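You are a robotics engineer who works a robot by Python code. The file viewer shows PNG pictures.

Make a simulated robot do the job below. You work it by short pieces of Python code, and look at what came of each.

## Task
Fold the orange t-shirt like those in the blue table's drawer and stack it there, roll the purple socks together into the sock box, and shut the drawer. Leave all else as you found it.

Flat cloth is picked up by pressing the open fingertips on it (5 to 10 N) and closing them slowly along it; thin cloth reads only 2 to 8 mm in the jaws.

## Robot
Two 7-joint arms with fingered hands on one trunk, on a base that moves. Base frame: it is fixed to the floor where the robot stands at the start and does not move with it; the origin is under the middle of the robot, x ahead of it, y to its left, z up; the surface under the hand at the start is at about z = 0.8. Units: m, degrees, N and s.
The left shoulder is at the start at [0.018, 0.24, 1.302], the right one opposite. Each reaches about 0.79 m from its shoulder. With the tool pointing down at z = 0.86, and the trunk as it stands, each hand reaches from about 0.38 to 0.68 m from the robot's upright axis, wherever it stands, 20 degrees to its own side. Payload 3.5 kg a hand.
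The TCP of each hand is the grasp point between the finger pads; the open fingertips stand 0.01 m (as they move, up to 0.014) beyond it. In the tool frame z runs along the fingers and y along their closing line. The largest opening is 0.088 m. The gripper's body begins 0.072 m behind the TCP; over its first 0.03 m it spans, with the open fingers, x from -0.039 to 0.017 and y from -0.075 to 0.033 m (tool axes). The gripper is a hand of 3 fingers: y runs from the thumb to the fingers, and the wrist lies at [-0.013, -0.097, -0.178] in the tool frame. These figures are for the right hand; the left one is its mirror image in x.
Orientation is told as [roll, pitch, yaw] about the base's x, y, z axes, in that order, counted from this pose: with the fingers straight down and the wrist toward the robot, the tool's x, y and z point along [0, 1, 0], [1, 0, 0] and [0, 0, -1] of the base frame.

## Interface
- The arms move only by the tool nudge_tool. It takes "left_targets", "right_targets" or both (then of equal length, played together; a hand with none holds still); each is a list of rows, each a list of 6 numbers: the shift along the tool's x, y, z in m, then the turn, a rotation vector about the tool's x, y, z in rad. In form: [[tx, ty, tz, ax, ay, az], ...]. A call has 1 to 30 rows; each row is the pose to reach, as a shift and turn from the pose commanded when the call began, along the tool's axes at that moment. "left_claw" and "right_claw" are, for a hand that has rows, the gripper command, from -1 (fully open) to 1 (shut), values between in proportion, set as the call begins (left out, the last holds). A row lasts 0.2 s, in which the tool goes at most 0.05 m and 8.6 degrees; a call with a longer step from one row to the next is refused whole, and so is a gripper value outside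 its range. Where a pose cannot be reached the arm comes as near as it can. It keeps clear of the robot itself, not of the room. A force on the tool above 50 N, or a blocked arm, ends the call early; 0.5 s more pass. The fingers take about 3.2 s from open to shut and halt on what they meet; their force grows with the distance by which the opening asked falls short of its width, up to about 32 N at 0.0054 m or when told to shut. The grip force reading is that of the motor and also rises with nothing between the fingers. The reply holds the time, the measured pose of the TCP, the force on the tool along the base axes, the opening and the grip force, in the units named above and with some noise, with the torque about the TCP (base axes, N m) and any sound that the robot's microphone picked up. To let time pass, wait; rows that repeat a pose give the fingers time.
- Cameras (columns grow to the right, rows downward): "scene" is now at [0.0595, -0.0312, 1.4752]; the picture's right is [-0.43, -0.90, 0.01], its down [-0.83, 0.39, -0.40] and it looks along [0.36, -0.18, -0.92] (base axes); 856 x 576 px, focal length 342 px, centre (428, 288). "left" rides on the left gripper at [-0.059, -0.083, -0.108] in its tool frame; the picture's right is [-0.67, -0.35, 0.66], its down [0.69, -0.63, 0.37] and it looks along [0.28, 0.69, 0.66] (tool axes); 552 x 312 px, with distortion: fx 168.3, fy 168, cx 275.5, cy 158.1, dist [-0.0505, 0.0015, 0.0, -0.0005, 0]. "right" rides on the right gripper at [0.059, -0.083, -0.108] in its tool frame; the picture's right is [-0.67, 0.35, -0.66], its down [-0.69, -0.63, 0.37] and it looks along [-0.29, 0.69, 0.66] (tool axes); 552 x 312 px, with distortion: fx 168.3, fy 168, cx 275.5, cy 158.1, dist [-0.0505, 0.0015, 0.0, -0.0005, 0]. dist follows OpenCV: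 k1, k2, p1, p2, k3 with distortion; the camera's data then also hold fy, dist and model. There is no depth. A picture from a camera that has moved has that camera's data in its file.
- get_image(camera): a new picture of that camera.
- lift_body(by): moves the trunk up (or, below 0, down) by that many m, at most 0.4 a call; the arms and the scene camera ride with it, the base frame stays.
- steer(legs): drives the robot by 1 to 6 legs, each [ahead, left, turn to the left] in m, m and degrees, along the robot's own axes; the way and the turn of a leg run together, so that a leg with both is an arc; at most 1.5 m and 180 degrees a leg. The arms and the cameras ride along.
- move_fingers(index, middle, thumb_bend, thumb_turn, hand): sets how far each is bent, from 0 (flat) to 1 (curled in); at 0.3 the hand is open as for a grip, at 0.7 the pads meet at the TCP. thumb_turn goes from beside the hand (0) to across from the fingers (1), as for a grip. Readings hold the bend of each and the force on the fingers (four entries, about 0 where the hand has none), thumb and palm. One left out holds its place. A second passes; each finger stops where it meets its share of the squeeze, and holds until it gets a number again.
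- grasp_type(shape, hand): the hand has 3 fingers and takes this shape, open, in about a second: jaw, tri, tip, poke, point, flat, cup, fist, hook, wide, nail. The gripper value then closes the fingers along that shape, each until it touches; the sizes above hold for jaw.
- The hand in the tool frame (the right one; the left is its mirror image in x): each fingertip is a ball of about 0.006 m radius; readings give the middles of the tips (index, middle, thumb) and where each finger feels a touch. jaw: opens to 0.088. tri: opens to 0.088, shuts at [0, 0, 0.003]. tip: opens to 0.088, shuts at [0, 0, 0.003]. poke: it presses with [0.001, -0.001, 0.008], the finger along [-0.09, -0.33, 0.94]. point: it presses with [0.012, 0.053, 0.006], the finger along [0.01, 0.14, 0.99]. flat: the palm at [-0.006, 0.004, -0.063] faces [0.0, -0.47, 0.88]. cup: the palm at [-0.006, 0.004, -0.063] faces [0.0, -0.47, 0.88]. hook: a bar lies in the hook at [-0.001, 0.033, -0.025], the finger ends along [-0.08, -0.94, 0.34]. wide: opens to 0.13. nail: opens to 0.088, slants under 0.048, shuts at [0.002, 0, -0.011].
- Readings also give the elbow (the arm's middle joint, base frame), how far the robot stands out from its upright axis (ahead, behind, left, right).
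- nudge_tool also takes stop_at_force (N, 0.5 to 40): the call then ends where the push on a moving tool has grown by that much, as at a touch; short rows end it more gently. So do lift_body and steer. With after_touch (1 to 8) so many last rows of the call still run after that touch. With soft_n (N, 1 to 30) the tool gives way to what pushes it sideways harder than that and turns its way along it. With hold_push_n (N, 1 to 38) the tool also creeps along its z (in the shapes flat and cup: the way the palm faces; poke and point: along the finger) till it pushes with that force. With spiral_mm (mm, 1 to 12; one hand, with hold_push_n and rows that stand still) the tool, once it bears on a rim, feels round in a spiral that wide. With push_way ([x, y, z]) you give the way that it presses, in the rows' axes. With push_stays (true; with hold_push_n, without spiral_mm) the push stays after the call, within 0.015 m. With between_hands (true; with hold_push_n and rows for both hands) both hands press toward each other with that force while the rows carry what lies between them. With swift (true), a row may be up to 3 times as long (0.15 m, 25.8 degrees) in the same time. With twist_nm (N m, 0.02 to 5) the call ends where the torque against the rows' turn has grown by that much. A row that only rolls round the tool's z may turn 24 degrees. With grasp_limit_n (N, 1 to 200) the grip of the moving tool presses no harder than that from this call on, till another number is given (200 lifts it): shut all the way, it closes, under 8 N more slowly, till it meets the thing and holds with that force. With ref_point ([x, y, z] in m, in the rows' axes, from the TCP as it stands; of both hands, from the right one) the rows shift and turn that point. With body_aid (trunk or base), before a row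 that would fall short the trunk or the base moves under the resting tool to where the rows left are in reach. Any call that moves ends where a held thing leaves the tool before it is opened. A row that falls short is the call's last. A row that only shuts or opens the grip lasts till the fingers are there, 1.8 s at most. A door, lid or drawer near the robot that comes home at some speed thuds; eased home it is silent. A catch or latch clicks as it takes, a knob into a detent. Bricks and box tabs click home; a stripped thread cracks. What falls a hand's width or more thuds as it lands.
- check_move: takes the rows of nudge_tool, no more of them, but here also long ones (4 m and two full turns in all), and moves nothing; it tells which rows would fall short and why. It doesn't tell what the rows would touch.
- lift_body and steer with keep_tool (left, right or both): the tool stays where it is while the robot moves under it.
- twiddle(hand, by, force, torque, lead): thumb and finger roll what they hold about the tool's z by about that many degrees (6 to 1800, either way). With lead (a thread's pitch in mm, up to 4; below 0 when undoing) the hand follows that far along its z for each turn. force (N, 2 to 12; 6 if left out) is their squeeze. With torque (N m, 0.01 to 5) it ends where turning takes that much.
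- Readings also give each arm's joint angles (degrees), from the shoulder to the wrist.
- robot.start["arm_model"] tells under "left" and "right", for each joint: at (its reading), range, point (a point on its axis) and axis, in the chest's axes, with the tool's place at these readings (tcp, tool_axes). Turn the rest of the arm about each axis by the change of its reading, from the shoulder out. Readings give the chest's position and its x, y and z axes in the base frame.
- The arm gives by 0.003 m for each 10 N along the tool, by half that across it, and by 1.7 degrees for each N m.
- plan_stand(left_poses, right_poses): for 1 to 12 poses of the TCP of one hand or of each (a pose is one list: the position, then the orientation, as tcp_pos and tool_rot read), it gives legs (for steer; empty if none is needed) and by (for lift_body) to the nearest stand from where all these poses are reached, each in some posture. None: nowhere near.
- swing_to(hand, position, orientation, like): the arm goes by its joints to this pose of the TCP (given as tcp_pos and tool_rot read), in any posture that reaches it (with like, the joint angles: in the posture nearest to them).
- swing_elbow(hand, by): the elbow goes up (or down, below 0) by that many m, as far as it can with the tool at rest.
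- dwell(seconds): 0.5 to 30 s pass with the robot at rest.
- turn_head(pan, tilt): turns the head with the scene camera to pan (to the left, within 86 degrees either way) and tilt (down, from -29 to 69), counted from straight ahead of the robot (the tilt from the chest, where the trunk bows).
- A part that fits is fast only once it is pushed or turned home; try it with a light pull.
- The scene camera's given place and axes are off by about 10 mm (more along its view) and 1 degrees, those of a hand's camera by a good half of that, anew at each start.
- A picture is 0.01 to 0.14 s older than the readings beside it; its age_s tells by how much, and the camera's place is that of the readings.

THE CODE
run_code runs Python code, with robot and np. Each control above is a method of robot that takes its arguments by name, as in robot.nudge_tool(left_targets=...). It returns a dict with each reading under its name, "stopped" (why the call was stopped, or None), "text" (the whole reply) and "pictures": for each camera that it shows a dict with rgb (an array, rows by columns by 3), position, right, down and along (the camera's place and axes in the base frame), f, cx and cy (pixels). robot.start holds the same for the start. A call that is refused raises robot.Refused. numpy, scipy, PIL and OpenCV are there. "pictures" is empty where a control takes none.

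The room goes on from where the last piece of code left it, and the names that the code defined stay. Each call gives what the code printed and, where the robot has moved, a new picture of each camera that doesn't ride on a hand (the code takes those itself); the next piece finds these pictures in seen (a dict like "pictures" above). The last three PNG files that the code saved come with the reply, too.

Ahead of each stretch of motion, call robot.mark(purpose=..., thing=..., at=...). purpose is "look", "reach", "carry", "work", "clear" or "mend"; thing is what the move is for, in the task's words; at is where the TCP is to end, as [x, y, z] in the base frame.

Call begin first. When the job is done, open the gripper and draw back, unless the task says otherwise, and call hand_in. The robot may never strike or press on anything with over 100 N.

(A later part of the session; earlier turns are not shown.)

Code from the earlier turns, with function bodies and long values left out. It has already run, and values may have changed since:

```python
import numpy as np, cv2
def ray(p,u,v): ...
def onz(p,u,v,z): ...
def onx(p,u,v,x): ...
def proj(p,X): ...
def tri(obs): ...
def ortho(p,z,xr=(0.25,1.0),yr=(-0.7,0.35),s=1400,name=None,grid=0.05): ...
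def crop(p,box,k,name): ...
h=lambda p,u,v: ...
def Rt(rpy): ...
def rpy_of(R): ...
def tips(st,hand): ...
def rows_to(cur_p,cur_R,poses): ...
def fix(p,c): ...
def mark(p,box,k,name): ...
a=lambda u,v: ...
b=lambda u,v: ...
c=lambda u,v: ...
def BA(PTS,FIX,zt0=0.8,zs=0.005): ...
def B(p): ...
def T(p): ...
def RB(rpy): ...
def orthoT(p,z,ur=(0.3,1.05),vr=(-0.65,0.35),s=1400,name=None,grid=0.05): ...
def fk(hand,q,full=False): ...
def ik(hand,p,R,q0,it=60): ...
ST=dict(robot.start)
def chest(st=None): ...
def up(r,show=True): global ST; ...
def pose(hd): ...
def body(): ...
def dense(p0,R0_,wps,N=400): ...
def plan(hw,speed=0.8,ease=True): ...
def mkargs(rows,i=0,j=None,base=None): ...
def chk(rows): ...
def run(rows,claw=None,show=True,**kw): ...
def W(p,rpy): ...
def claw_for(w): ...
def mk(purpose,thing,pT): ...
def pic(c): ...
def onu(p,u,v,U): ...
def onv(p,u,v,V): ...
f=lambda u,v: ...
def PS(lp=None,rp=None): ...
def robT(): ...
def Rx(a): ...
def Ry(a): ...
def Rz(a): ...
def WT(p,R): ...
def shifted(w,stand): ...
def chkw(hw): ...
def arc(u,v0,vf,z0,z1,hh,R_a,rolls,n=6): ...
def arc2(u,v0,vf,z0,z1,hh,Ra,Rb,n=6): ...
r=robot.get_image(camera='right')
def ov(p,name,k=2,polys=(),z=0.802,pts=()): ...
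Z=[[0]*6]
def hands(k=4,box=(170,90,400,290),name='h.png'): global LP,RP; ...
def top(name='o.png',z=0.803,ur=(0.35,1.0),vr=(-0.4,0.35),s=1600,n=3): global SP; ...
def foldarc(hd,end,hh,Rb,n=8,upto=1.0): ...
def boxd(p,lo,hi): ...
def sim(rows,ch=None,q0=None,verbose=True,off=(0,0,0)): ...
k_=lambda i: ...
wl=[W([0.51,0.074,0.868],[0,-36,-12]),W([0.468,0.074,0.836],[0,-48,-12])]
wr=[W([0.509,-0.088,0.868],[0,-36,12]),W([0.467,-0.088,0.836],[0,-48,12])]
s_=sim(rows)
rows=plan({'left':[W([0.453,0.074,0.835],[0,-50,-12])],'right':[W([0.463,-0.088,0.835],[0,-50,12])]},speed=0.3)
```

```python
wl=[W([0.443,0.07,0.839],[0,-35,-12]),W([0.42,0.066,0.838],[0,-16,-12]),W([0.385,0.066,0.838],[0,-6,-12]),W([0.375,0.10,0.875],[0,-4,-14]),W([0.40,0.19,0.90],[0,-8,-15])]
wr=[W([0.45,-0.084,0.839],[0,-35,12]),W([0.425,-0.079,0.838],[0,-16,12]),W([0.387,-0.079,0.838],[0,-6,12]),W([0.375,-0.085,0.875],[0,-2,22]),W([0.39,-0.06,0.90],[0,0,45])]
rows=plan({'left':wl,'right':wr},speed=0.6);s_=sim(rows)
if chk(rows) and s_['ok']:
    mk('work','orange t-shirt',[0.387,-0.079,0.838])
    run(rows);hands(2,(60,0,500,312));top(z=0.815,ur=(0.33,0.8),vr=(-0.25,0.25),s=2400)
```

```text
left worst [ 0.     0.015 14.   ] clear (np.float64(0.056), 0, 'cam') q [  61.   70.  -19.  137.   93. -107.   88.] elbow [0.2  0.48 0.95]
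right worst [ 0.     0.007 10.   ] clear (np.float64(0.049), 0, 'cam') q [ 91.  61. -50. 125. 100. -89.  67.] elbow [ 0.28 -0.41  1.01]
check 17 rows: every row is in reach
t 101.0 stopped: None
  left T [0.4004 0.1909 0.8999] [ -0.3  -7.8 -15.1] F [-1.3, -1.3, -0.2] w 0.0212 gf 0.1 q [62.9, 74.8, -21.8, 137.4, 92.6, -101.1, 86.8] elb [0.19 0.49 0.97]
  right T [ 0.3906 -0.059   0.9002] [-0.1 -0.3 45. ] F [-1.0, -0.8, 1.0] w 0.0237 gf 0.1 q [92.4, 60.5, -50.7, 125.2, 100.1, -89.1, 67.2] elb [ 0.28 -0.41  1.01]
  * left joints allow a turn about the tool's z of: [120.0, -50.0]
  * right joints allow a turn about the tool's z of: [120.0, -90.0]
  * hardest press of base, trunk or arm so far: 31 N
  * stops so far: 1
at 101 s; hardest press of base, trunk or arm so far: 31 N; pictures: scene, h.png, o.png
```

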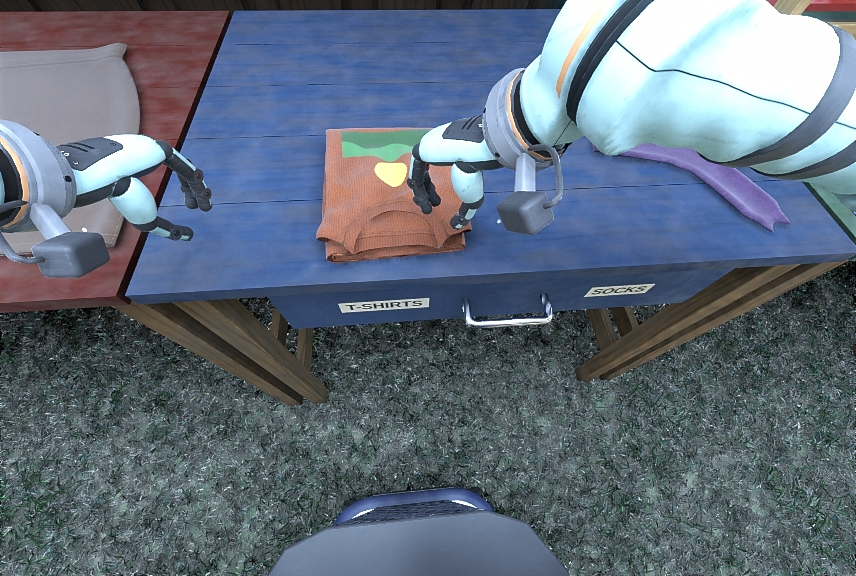

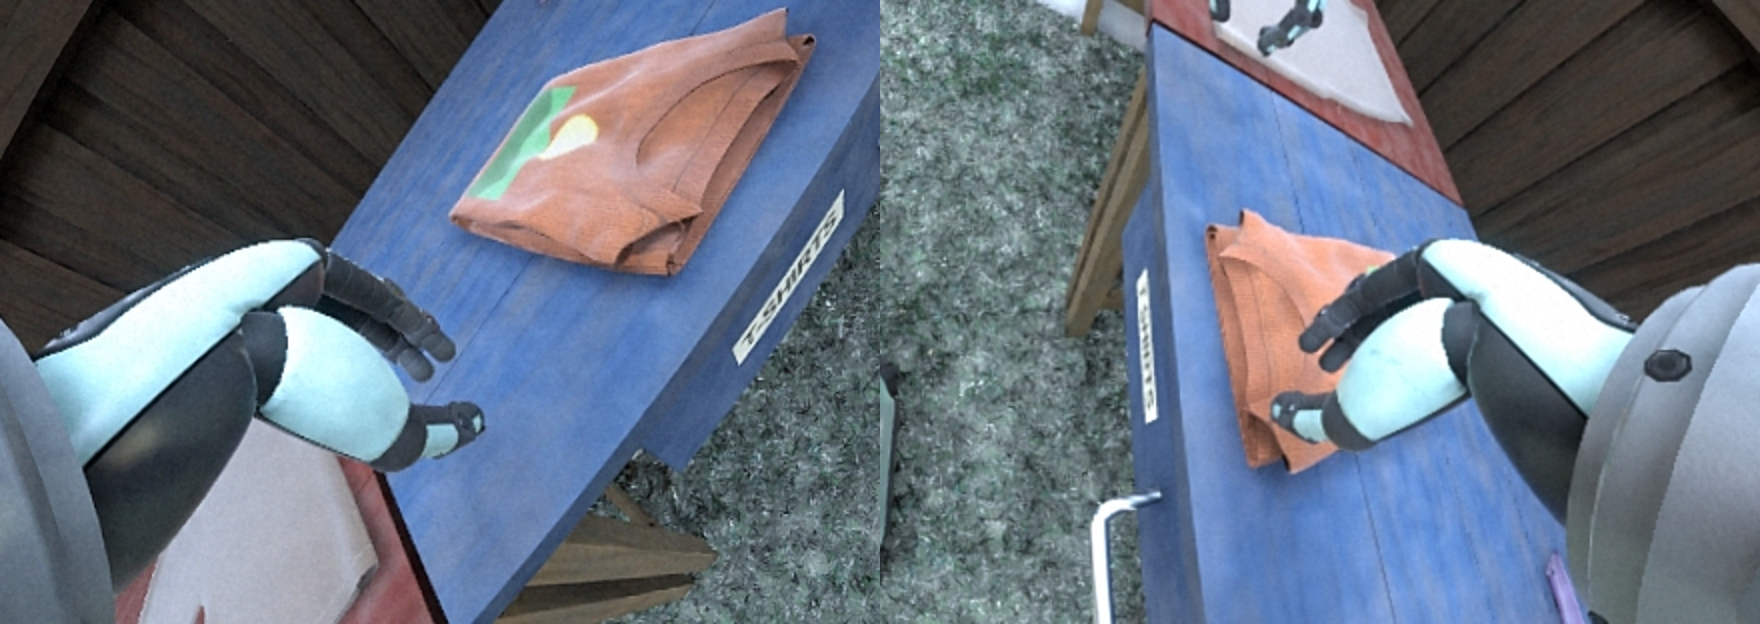

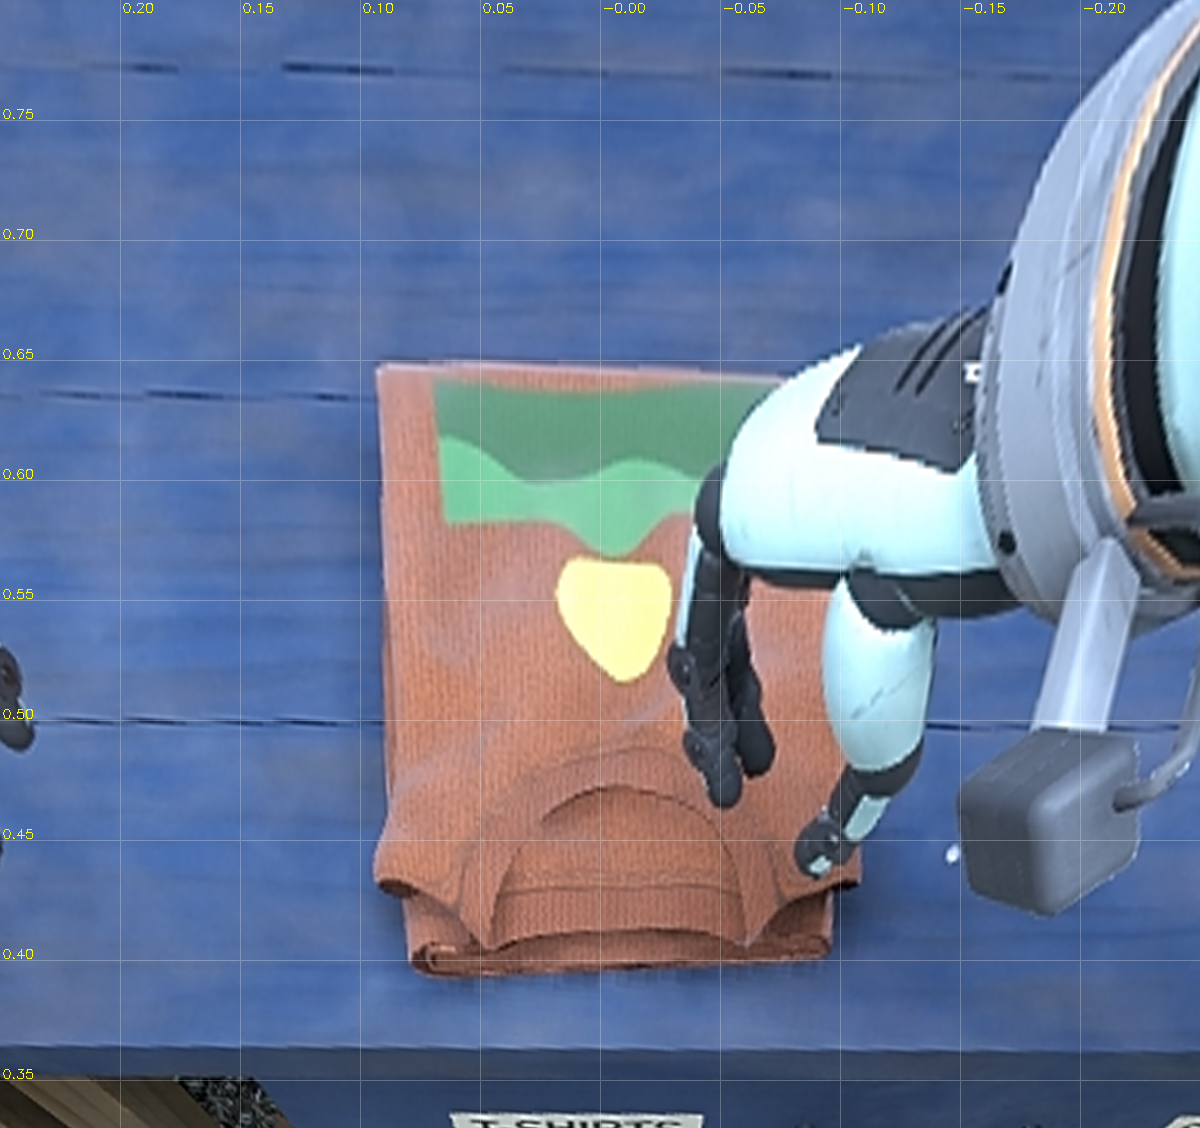

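```python
def chest_at(stand):
    (u,v),hh=robT();return np.array([stand[0]-u,stand[1]-v,0])
for st_ in ((-0.106,0),(-0.03,0),(0.0,0.0),(0.03,0.0),(0.0,0.08)):
  for y0,y1 in ((180,0),(0,180),(150,-30)):
    w=[W([0.525,-0.005,0.86],[0,0,y]) for y in np.linspace(45,y0,4)[1:]]+[W([0.535,-0.005,0.803],[0,0,y]) for y in np.linspace(y0,y1,10)]
    ws=shifted(w,st_)
    rows=plan({'right':ws})
    s_=sim(rows,off=chest_at(st_),verbose=True)
    print(st_,y0,y1,chkw({'right':ws}))
```

```text
right worst [ 0.042  5.886 21.   ] clear (np.float64(0.048), 37, 'elbow') q [  68.  -20.    8.   88.   10. -116.   49.] elbow [ 0.21 -0.08  0.81]
(-0.106, 0) 180 0 right hand would fall short: row 2, 3, 4, 5, 6, 7 (row 2: the arm is stretched; short by 0.001 m and 4.0 degrees; another posture of the arm reaches the last pose; with body_aid the robot looks for a place from which the rows are 
right worst [ 0.042  6.3   36.   ] clear (np.float64(0.086), 10, 'cam') q [ 111.    3.  -58.    5.  158. -161.  -81.] elbow [ 0.31 -0.1   1.01]
(-0.106, 0) 0 180 right hand would fall short: row 11, 12, 13 (row 11: the arm is stretched; short by 0.003 m and 15.0 degrees; no clear posture reaches the last pose from here; it does with the base 0.2 m ahead and 0.0 to the left; with body_aid t
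right worst [ 0.018  3.26  16.   ] clear (np.float64(0.027), 29, 'elbow') q [  72.  -15.   -2.   78.   12. -132.   93.] elbow [ 0.23 -0.09  0.83]
(-0.106, 0) 150 -30 right hand would fall short: row 3, 4, 5 (row 3: the arm is stretched; short by 0.001 m and 20.0 degrees; another posture of the arm reaches the last pose; with body_aid the robot looks for a place from which the rows are in reach
right worst [ 0.028 11.064 19.   ] clear (np.float64(0.012), 38, 'elbow') q [  81.   31.  -52.  107.   79. -127.  119.] elbow [ 0.38 -0.29  0.9 ]
(-0.03, 0) 180 0 right hand would fall short: row 3, 4, 5 (row 3: joint 5 at its end (1 is at the shoulder); short by 0.002 m and 27.0 degrees; another posture of the arm reaches the last pose; with body_aid the robot looks for a place from which 
right worst [ 0.017  4.287 35.   ] clear (np.float64(0.081), 23, 'elbow') q [  99.   12.  -50.   39.  161. -161.  -57.] elbow [ 0.4  -0.17  0.96]
(-0.03, 0) 0 180 every row is in reach
right worst [ 0.     0.036 15.   ] clear (np.float64(0.045), 25, 'elbow') q [ 101.   31.  -73.   98.  102. -136.  165.] elbow [ 0.41 -0.25  0.98]
(-0.03, 0) 150 -30 every row is in reach
right worst [ 0.025 10.425 19.   ] clear (np.float64(0.029), 35, 'elbow') q [  87.   36.  -61.  114.   85. -125.  129.] elbow [ 0.42 -0.3   0.93]
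(0.0, 0.0) 180 0 right hand would fall short: row 3, 4, 5 (row 3: joint 5 at its end (1 is at the shoulder); short by 0.0 m and 26.0 degrees; another posture of the arm reaches the last pose; with body_aid the robot looks for a place from which th
right worst [ 0.014  5.47  35.   ] clear (np.float64(0.083), 23, 'elbow') q [ 101.   25.  -68.   59.  161. -134.  -69.] elbow [ 0.44 -0.22  0.98]
(0.0, 0.0) 0 180 every row is in reach
right worst [ 0.     0.025 43.   ] clear (np.float64(0.044), 25, 'elbow') q [ 111.   33.  -85.  105.  106. -125.  169.] elbow [ 0.44 -0.25  1.04]
(0.0, 0.0) 150 -30 every row is in reach
right worst [ 0.022  9.705 19.   ] clear (np.float64(0.057), 32, 'elbow') q [  96.   39.  -71.  120.   88. -120.  138.] elbow [ 0.46 -0.3   0.98]
(0.03, 0.0) 180 0 right hand would fall short: row 3, 4, 5 (row 3: joint 5 at its end (1 is at the shoulder); short by 0.001 m and 23.0 degrees; another posture of the arm reaches the last pose; with body_aid the robot looks for a place from which 
right worst [ 0.011  4.63  35.   ] clear (np.float64(0.086), 8, 'cam') q [ 101.   29.  -71.   71.  161. -127.  -67.] elbow [ 0.47 -0.24  0.98]
(0.03, 0.0) 0 180 every row is in reach
right worst [ 0.     0.031 42.   ] clear (np.float64(0.041), 24, 'elbow') q [ 130.   31. -104.  111.  108. -102.  169.] elbow [ 0.45 -0.22  1.12]
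(0.03, 0.0) 150 -30 every row is in reach
right worst [ 0.026 13.052 19.   ] clear (np.float64(0.062), 33, 'elbow') q [  86.   53.  -63.  123.   83. -112.  122.] elbow [ 0.4  -0.3   0.96]
(0.0, 0.08) 180 0 right hand would fall short: row 3, 4, 5 (row 3: joint 5 at its end (1 is at the shoulder); short by 0.001 m and 34.0 degrees; another posture of the arm reaches the last pose; with body_aid the robot looks for a place from which 
right worst [ 0.018  7.294 35.   ] clear (np.float64(0.084), 31, 'elbow') q [ 101.   41.  -76.   74.  161. -125.  -78.] elbow [ 0.43 -0.22  1.  ]
(0.0, 0.08) 0 180 every row is in reach
right worst [ 0.006  2.336 15.   ] clear (np.float64(0.05), 25, 'elbow') q [  97.   46.  -73.  117.  104. -135.  168.] elbow [ 0.42 -0.25  0.99]
(0.0, 0.08) 150 -30 right hand would fall short: row 3 (row 3: joint 5 at its end (1 is at the shoulder); short by 0.0 m and 4.0 degrees; another posture of the arm reaches the last pose; with body_aid the robot looks for a place from which the rows
at 101 s; hardest press of base, trunk or arm so far: 31 N; pictures: scene
```

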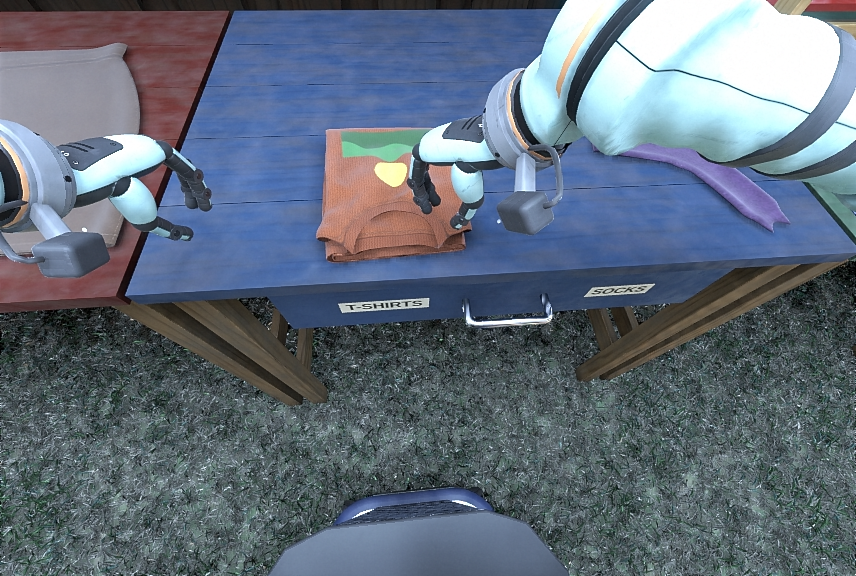

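```python
mk('reach','orange t-shirt',[0.523,-0.004,0.805])
up(robot.grasp_type(shape='wide',hand='right'),False);print(ST['right_fingertips'],ST['right_grip_width'])
up(robot.steer(legs=[[0.105,0.0,0.0]]));print(robT(),ST['right_fingertips'],ST['right_grip_width'])
```

```text
[[0.0047, 0.0691, -0.0119], [-0.0103, 0.0683, -0.0082], [-0.0009, -0.0693, -0.0105]] 0.1264
t 103.7 stopped: None
  left T [0.506  0.1906 0.9003] [ -0.3  -7.9 -15.1] F [0.8, -1.0, -0.8] w 0.0212 gf 0.1 q [63.0, 74.8, -21.8, 137.5, 92.6, -101.2, 86.9] elb [0.29 0.49 0.97]
  right T [ 0.4961 -0.0592  0.9005] [-0.  -0.2 44.9] F [0.6, 0.2, 1.1] w 0.1296 gf 0.0 q [92.4, 60.6, -50.7, 125.2, 100.3, -89.1, 67.3] elb [ 0.38 -0.41  1.01]
  * hardest press of base, trunk or arm so far: 31 N
  * stops so far: 1
(array([ 0.0039, -0.004 ]), 0.10000000000000053) [[0.0052, 0.0699, -0.0119], [-0.0101, 0.0706, -0.0113], [0.0003, -0.0704, -0.0125]] 0.1296
at 104 s; hardest press of base, trunk or arm so far: 31 N; pictures: scene
```

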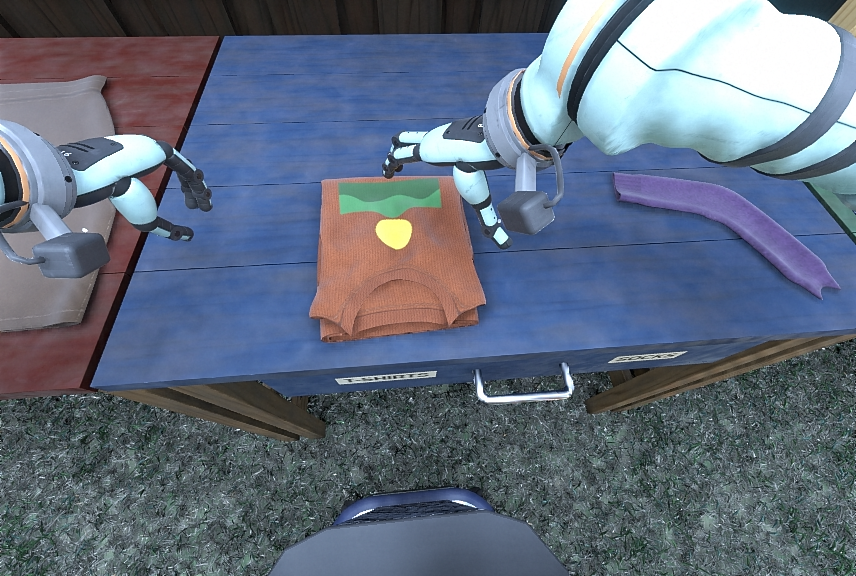

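```python
rows=plan({'right':[W([0.523,-0.004,0.85],[0,0,-6]),W([0.523,-0.004,0.802],[0,0,-10])]},speed=0.7);s_=sim(rows)
if chk(rows) and s_['ok']:
    run(rows)
    up(robot.nudge_tool(right_targets=Z*7,hold_push_n=5))
    mk('work','orange t-shirt',[0.54,-0.09,0.80])
    z0=pose('right')[0][2]
    rows=plan({'right':[W([0.542,-0.03,z0],[0,0,45])]},speed=0.6);s_=sim(rows)
    if chk(rows) and s_['ok']:
        run(rows,hold_push_n=5)
        hands(2,(60,0,500,312));top(z=0.815,ur=(0.33,0.8),vr=(-0.3,0.25),s=2400)
```

```text
right worst [0.    0.007 1.   ] clear (np.float64(0.085), 10, 'cam') q [ 107.   38.  -82.  113.   92. -115.  148.] elbow [ 0.44 -0.28  1.02]
check 11 rows: every row is in reach
t 106.9 stopped: None
  left T [0.5063 0.1912 0.8997] [ -0.3  -7.8 -15.1] F [0.8, -0.5, -0.9] w 0.0212 gf 0.1 q [63.1, 74.9, -21.8, 137.5, 92.7, -101.2, 86.9] elb [0.29 0.49 0.97]
  right T [ 0.5234 -0.0045  0.8015] [ 0.   0.  -9.7] F [1.6, 0.5, 2.8] w 0.13 gf 0.1 q [107.2, 37.8, -81.9, 113.4, 92.6, -114.8, 147.7] elb [ 0.43 -0.29  1.03]
  * right joints allow a turn about the tool's z of: [20.0, -180.0]
  * hardest press of base, trunk or arm so far: 31 N
  * stops so far: 1
t 108.5 stopped: None
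  left T [0.5063 0.1912 0.8997] [ -0.3  -7.8 -15.1] F [0.8, -0.5, -0.9] w 0.0212 gf 0.0 q [63.1, 74.8, -21.9, 137.5, 92.7, -101.3, 86.9] elb [0.29 0.49 0.97]
  right T [ 0.5234 -0.0043  0.8001] [-0.1 -0.1 -9.7] F [1.4, 0.9, 4.5] w 0.13 gf 0.2 q [107.1, 37.7, -82.1, 113.3, 92.2, -114.7, 147.7] elb [ 0.43 -0.29  1.02]
  * right joints allow a turn about the tool's z of: [20.0, -180.0]
  * hardest press of base, trunk or arm so far: 31 N
  * stops so far: 1
right worst [ 0.     0.009 10.   ] clear (np.float64(0.083), 5, 'cam') q [ 91.  54. -67. 114.  81. -71.  60.] elbow [ 0.4  -0.38  0.98]
check 12 rows: every row is in reach
t 111.4 stopped: None
  left T [0.5062 0.1906 0.8999] [ -0.3  -7.8 -15.1] F [0.8, -0.5, -0.8] w 0.0212 gf 0.1 q [63.0, 74.8, -21.8, 137.5, 92.7, -101.2, 86.9] elb [0.29 0.49 0.97]
  right T [ 0.5424 -0.0306  0.7979] [-0.1 -0.4 44.6] F [-0.4, -0.6, 4.7] w 0.1296 gf 0.0 q [90.6, 53.7, -67.5, 114.3, 80.2, -71.0, 60.9] elb [ 0.4  -0.38  0.98]
  * right joints allow a turn about the tool's z of: [80.0, -120.0]
  * hardest press of base, trunk or arm so far: 31 N
  * stops so far: 1
at 111 s; hardest press of base, trunk or arm so far: 31 N; pictures: scene, h.png, o.png
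```

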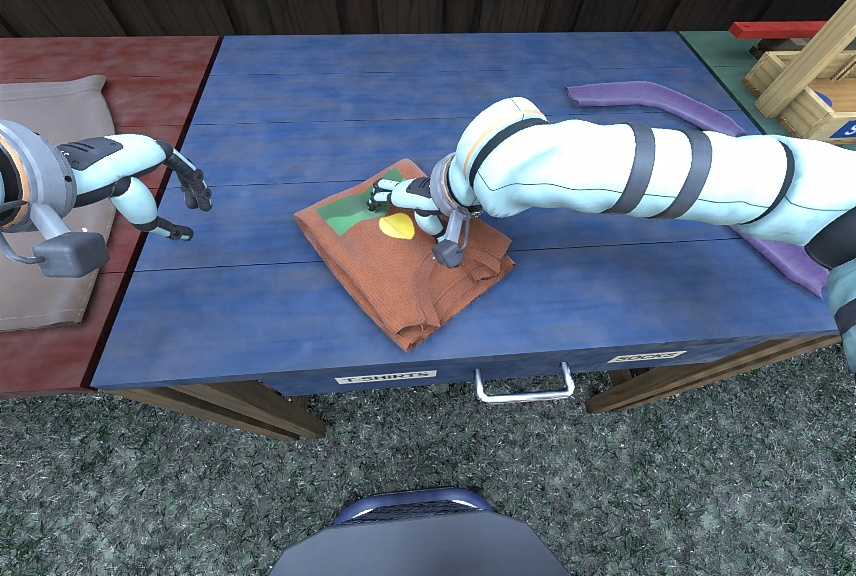

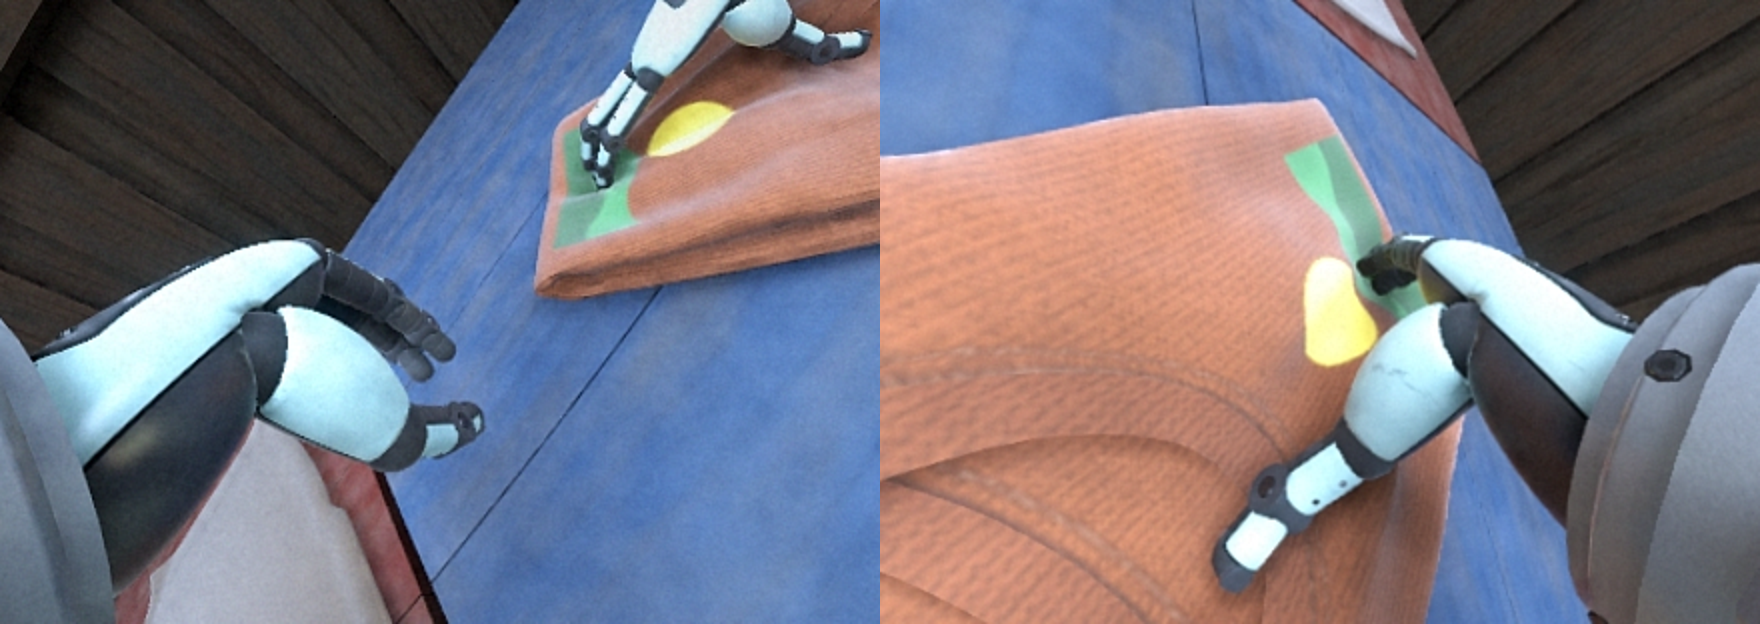

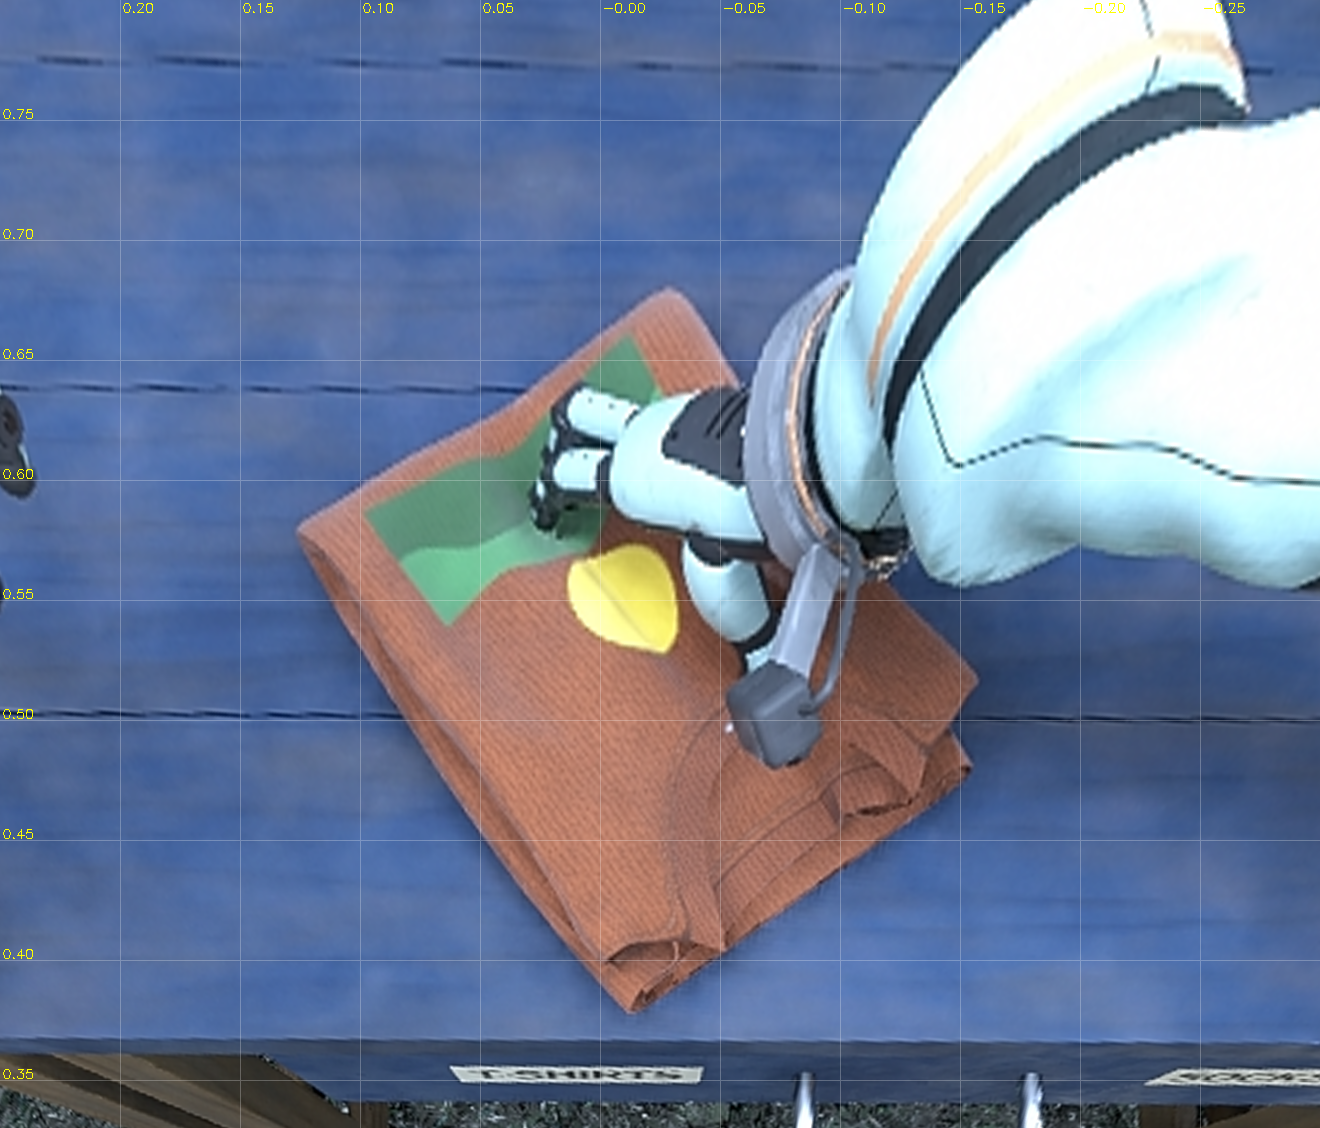

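```python
print(r['text'] if False else {k:ST[k] for k in ST if k.startswith('right_')})
print(T(tips(ST,'right')))
mark(RP,(120,60,420,312),5,'a.png');mark(LP,(300,0,552,180),5,'b.png');mark(SP,(280,140,540,370),5,'c.png')
```

```text
{'right_tcp_pos': [0.5364, -0.0827, 0.7979], 'right_tool_rot': [-0.1, -0.4, 38.7], 'right_force': [-0.4, -0.6, 4.7], 'right_moment': [0.03, 0.03, -0.24], 'right_grip_width': 0.1296, 'right_grip_force': 0.0, 'right_shape': 'wide', 'right_bend': [0.13, 0.15, 0.0, 1.0], 'right_finger forces': [0.1, 0.1, 0.1, 0.0, 0.0, 0.0], 'right_fingertips': [[0.0049, 0.0698, -0.0132], [-0.0094, 0.0711, -0.011], [0.0003, -0.0704, -0.0125]], 'right_joint angles': [90.6, 53.7, -67.5, 114.3, 80.2, -71.0, 60.9], 'right_elbow': [0.356, -0.42, 0.98], 'right_mean force': [1.55, 0.81, 3.86], 'right_touch': [[0.0056, -0.0001, -0.0116], None, [-0.0008, -0.0111, -0.0082]]}
[[ 0.5886  0.0218  0.8116]
 [ 0.5996  0.0126  0.8094]
 [ 0.492  -0.0799  0.8099]]
at 111 s; hardest press of base, trunk or arm so far: 31 N; pictures: a.png, b.png, c.png
```

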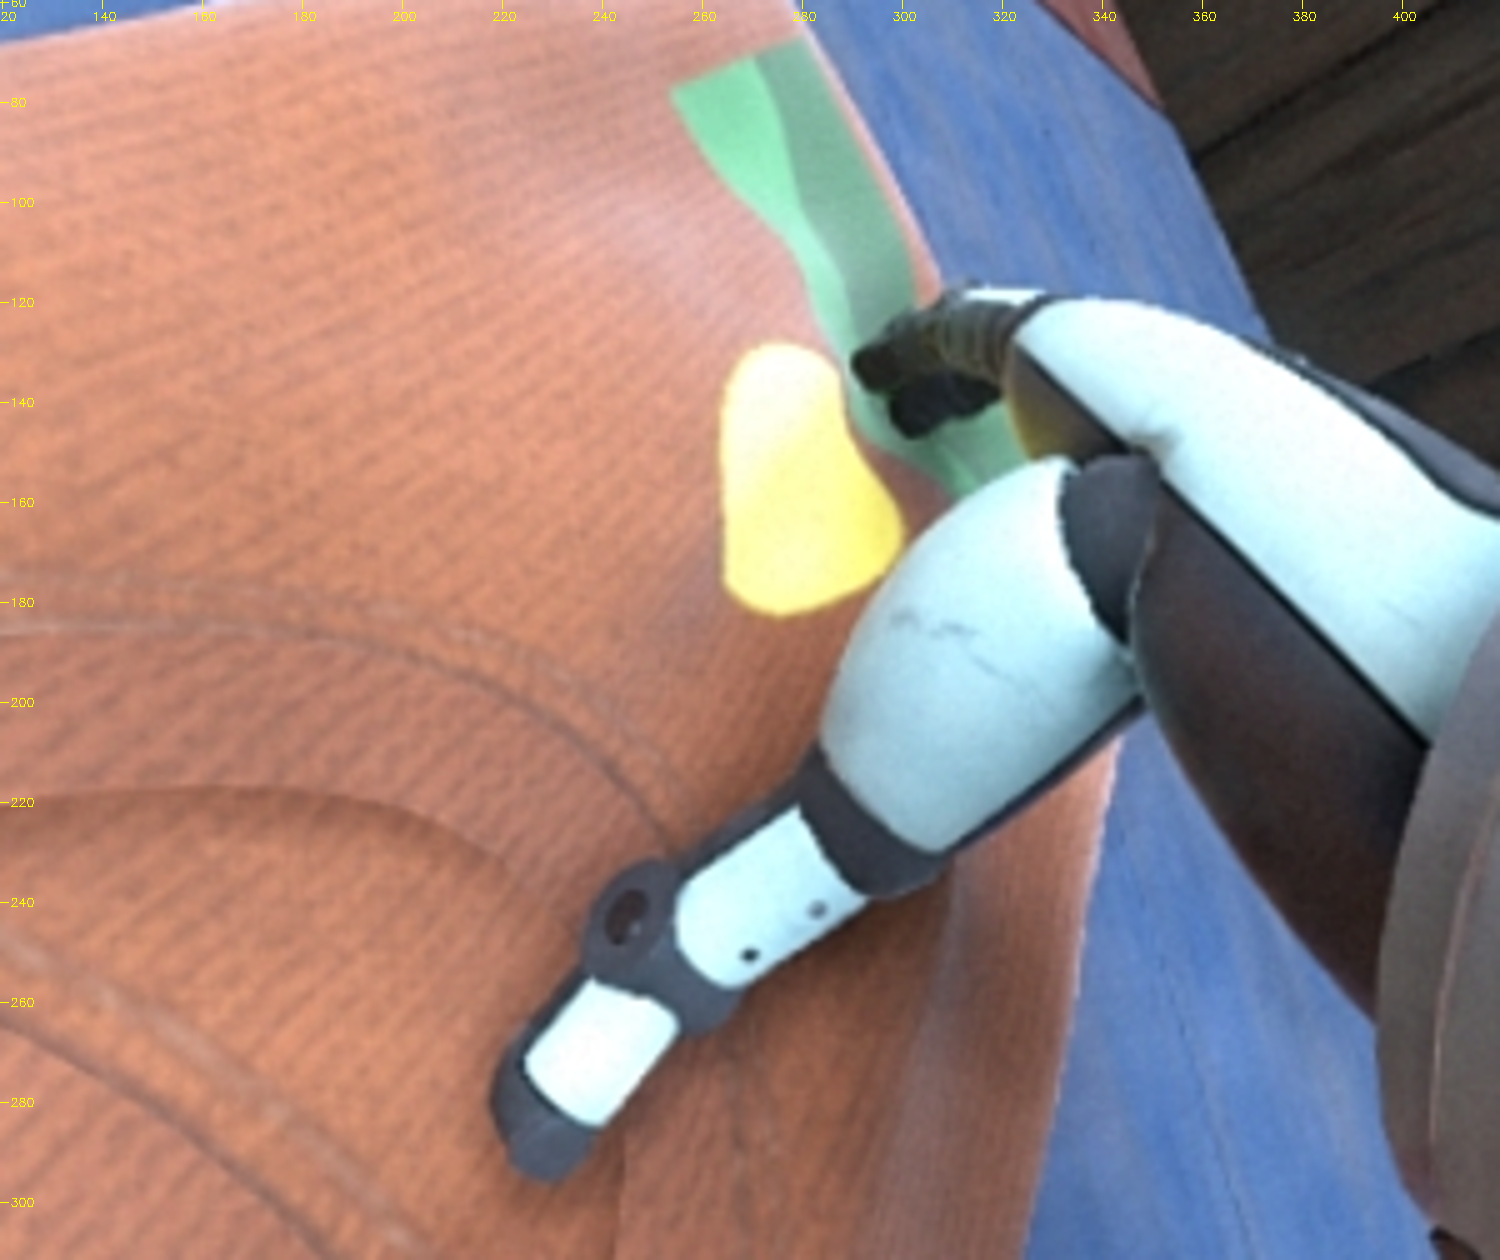

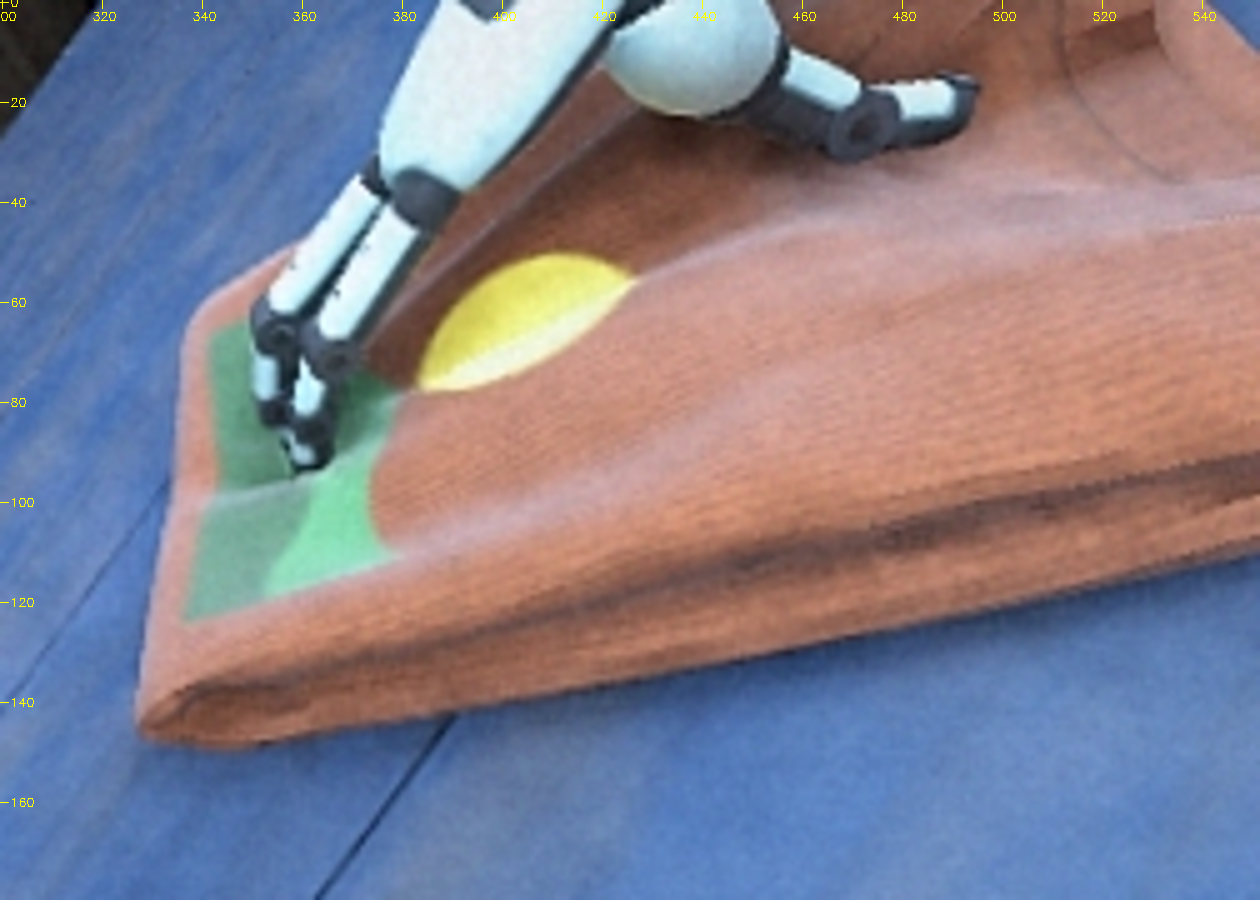

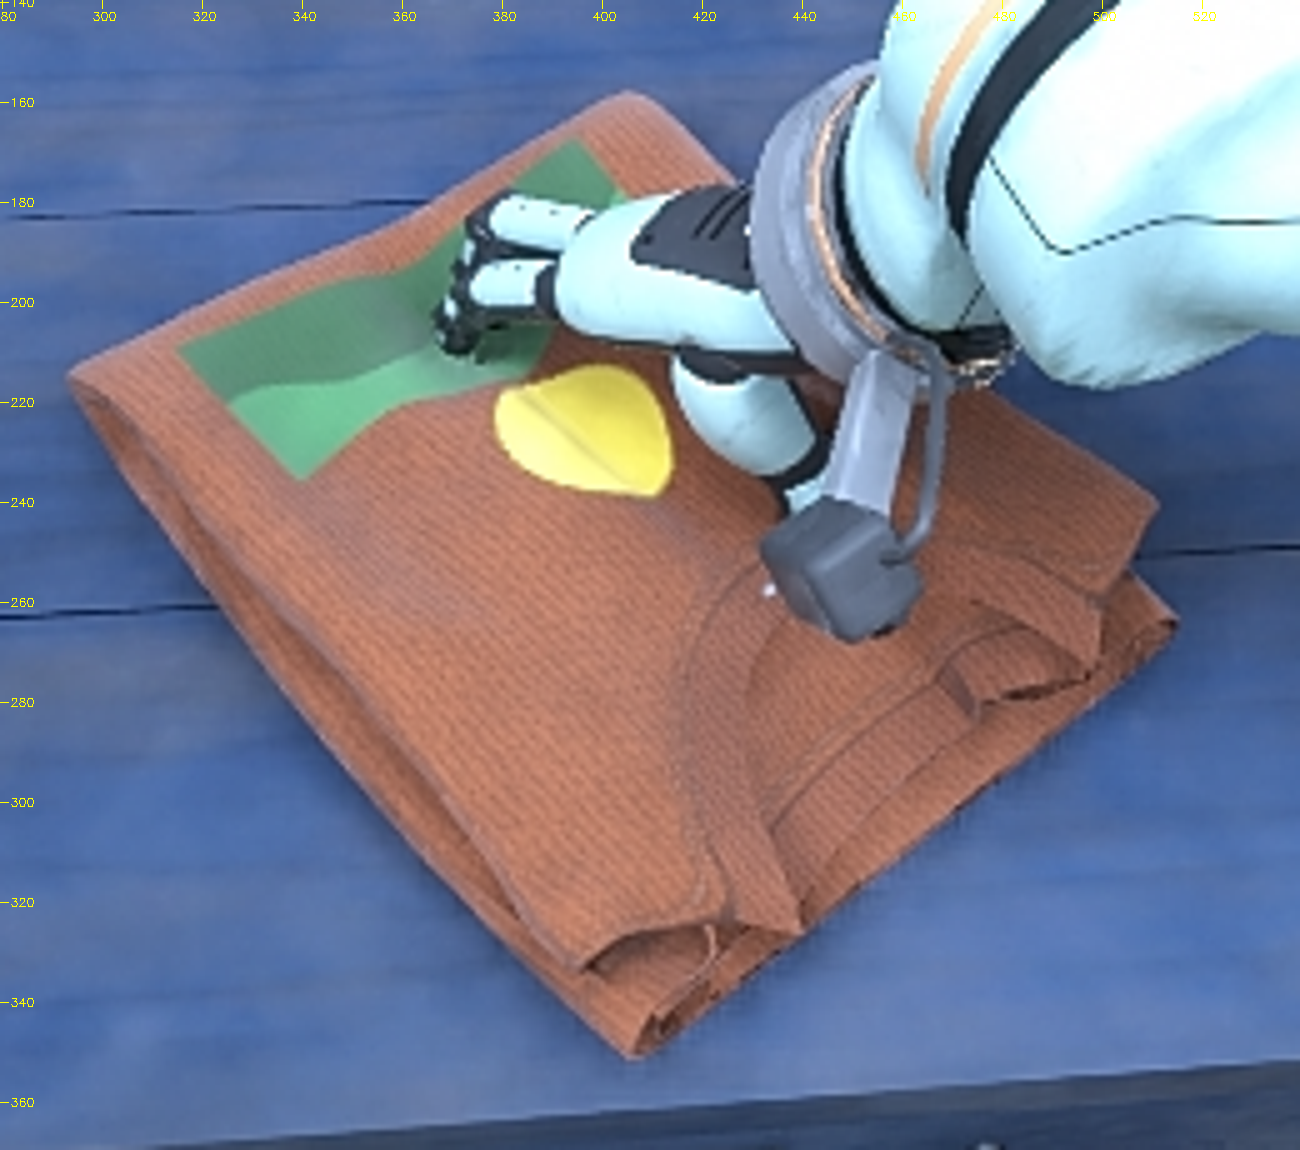

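```python
p0,_=pose('right');t0=T(p0)
A=mkargs({'right':[W(t0+[0,0,-0.001],[0,-2.3,45])]*5})
up(robot.nudge_tool(**A,hold_push_n=8));print(T(tips(ST,'right')),ST['right_moment'])
z0=pose('right')[0][2]
rows=plan({'right':[W([0.555,-0.065,z0],[0,-2.3,100])]},speed=0.6);s_=sim(rows)
if chk(rows) and s_['ok']:
    run(rows,hold_push_n=8);print(T(tips(ST,'right')),ST['right_moment'])
    hands(2,(60,0,500,312));top(z=0.815,ur=(0.33,0.8),vr=(-0.3,0.25),s=2400)
```

```text
t 112.9 stopped: None
  left T [0.506  0.1907 0.9001] [ -0.3  -7.9 -15.1] F [0.8, -0.9, -0.8] w 0.0212 gf 0.0 q [63.0, 74.8, -21.9, 137.4, 92.6, -101.2, 86.8] elb [0.29 0.49 0.97]
  right T [ 0.5418 -0.0304  0.7968] [ 0.3 -1.7 45.1] F [0.2, -1.6, 7.0] w 0.1287 gf 0.0 q [89.3, 54.2, -66.9, 114.9, 78.7, -69.3, 60.1] elb [ 0.4  -0.39  0.98]
  * right joints allow a turn about the tool's z of: [80.0, -120.0]
  * hardest press of base, trunk or arm so far: 31 N
  * stops so far: 1
[[ 0.5884  0.0234  0.8107]
 [ 0.5984  0.0131  0.8099]
 [ 0.4921 -0.0813  0.8081]] [0.13, 0.35, -0.1]
right worst [0.    0.013 2.   ] clear (np.float64(0.076), 10, 'cam') q [ 86.  52. -59.  90. 132. -79. -28.] elbow [ 0.4  -0.38  0.96]
check 12 rows: every row is in reach
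t 115.8 stopped: None
  left T [0.5058 0.1909 0.9002] [ -0.3  -7.9 -15.1] F [0.8, -1.0, -0.9] w 0.0212 gf 0.0 q [63.0, 74.8, -21.9, 137.4, 92.7, -101.2, 86.9] elb [0.29 0.49 0.97]
  right T [ 0.5553 -0.0643  0.7982] [-0.4 -2.1 99.5] F [-1.7, 0.6, 10.3] w 0.1296 gf 0.1 q [85.5, 51.7, -58.0, 90.8, 130.9, -78.9, -26.7] elb [ 0.39 -0.38  0.96]
  * right joints allow a turn about the tool's z of: [140.0, -60.0]
  * hardest press of base, trunk or arm so far: 31 N
  * stops so far: 1
[[ 0.5382  0.0038  0.8123]
 [ 0.5529  0.007   0.8119]
 [ 0.5669 -0.135   0.8087]] [-0.57, -0.09, -0.37]
at 116 s; hardest press of base, trunk or arm so far: 31 N; pictures: scene, h.png, o.png
```

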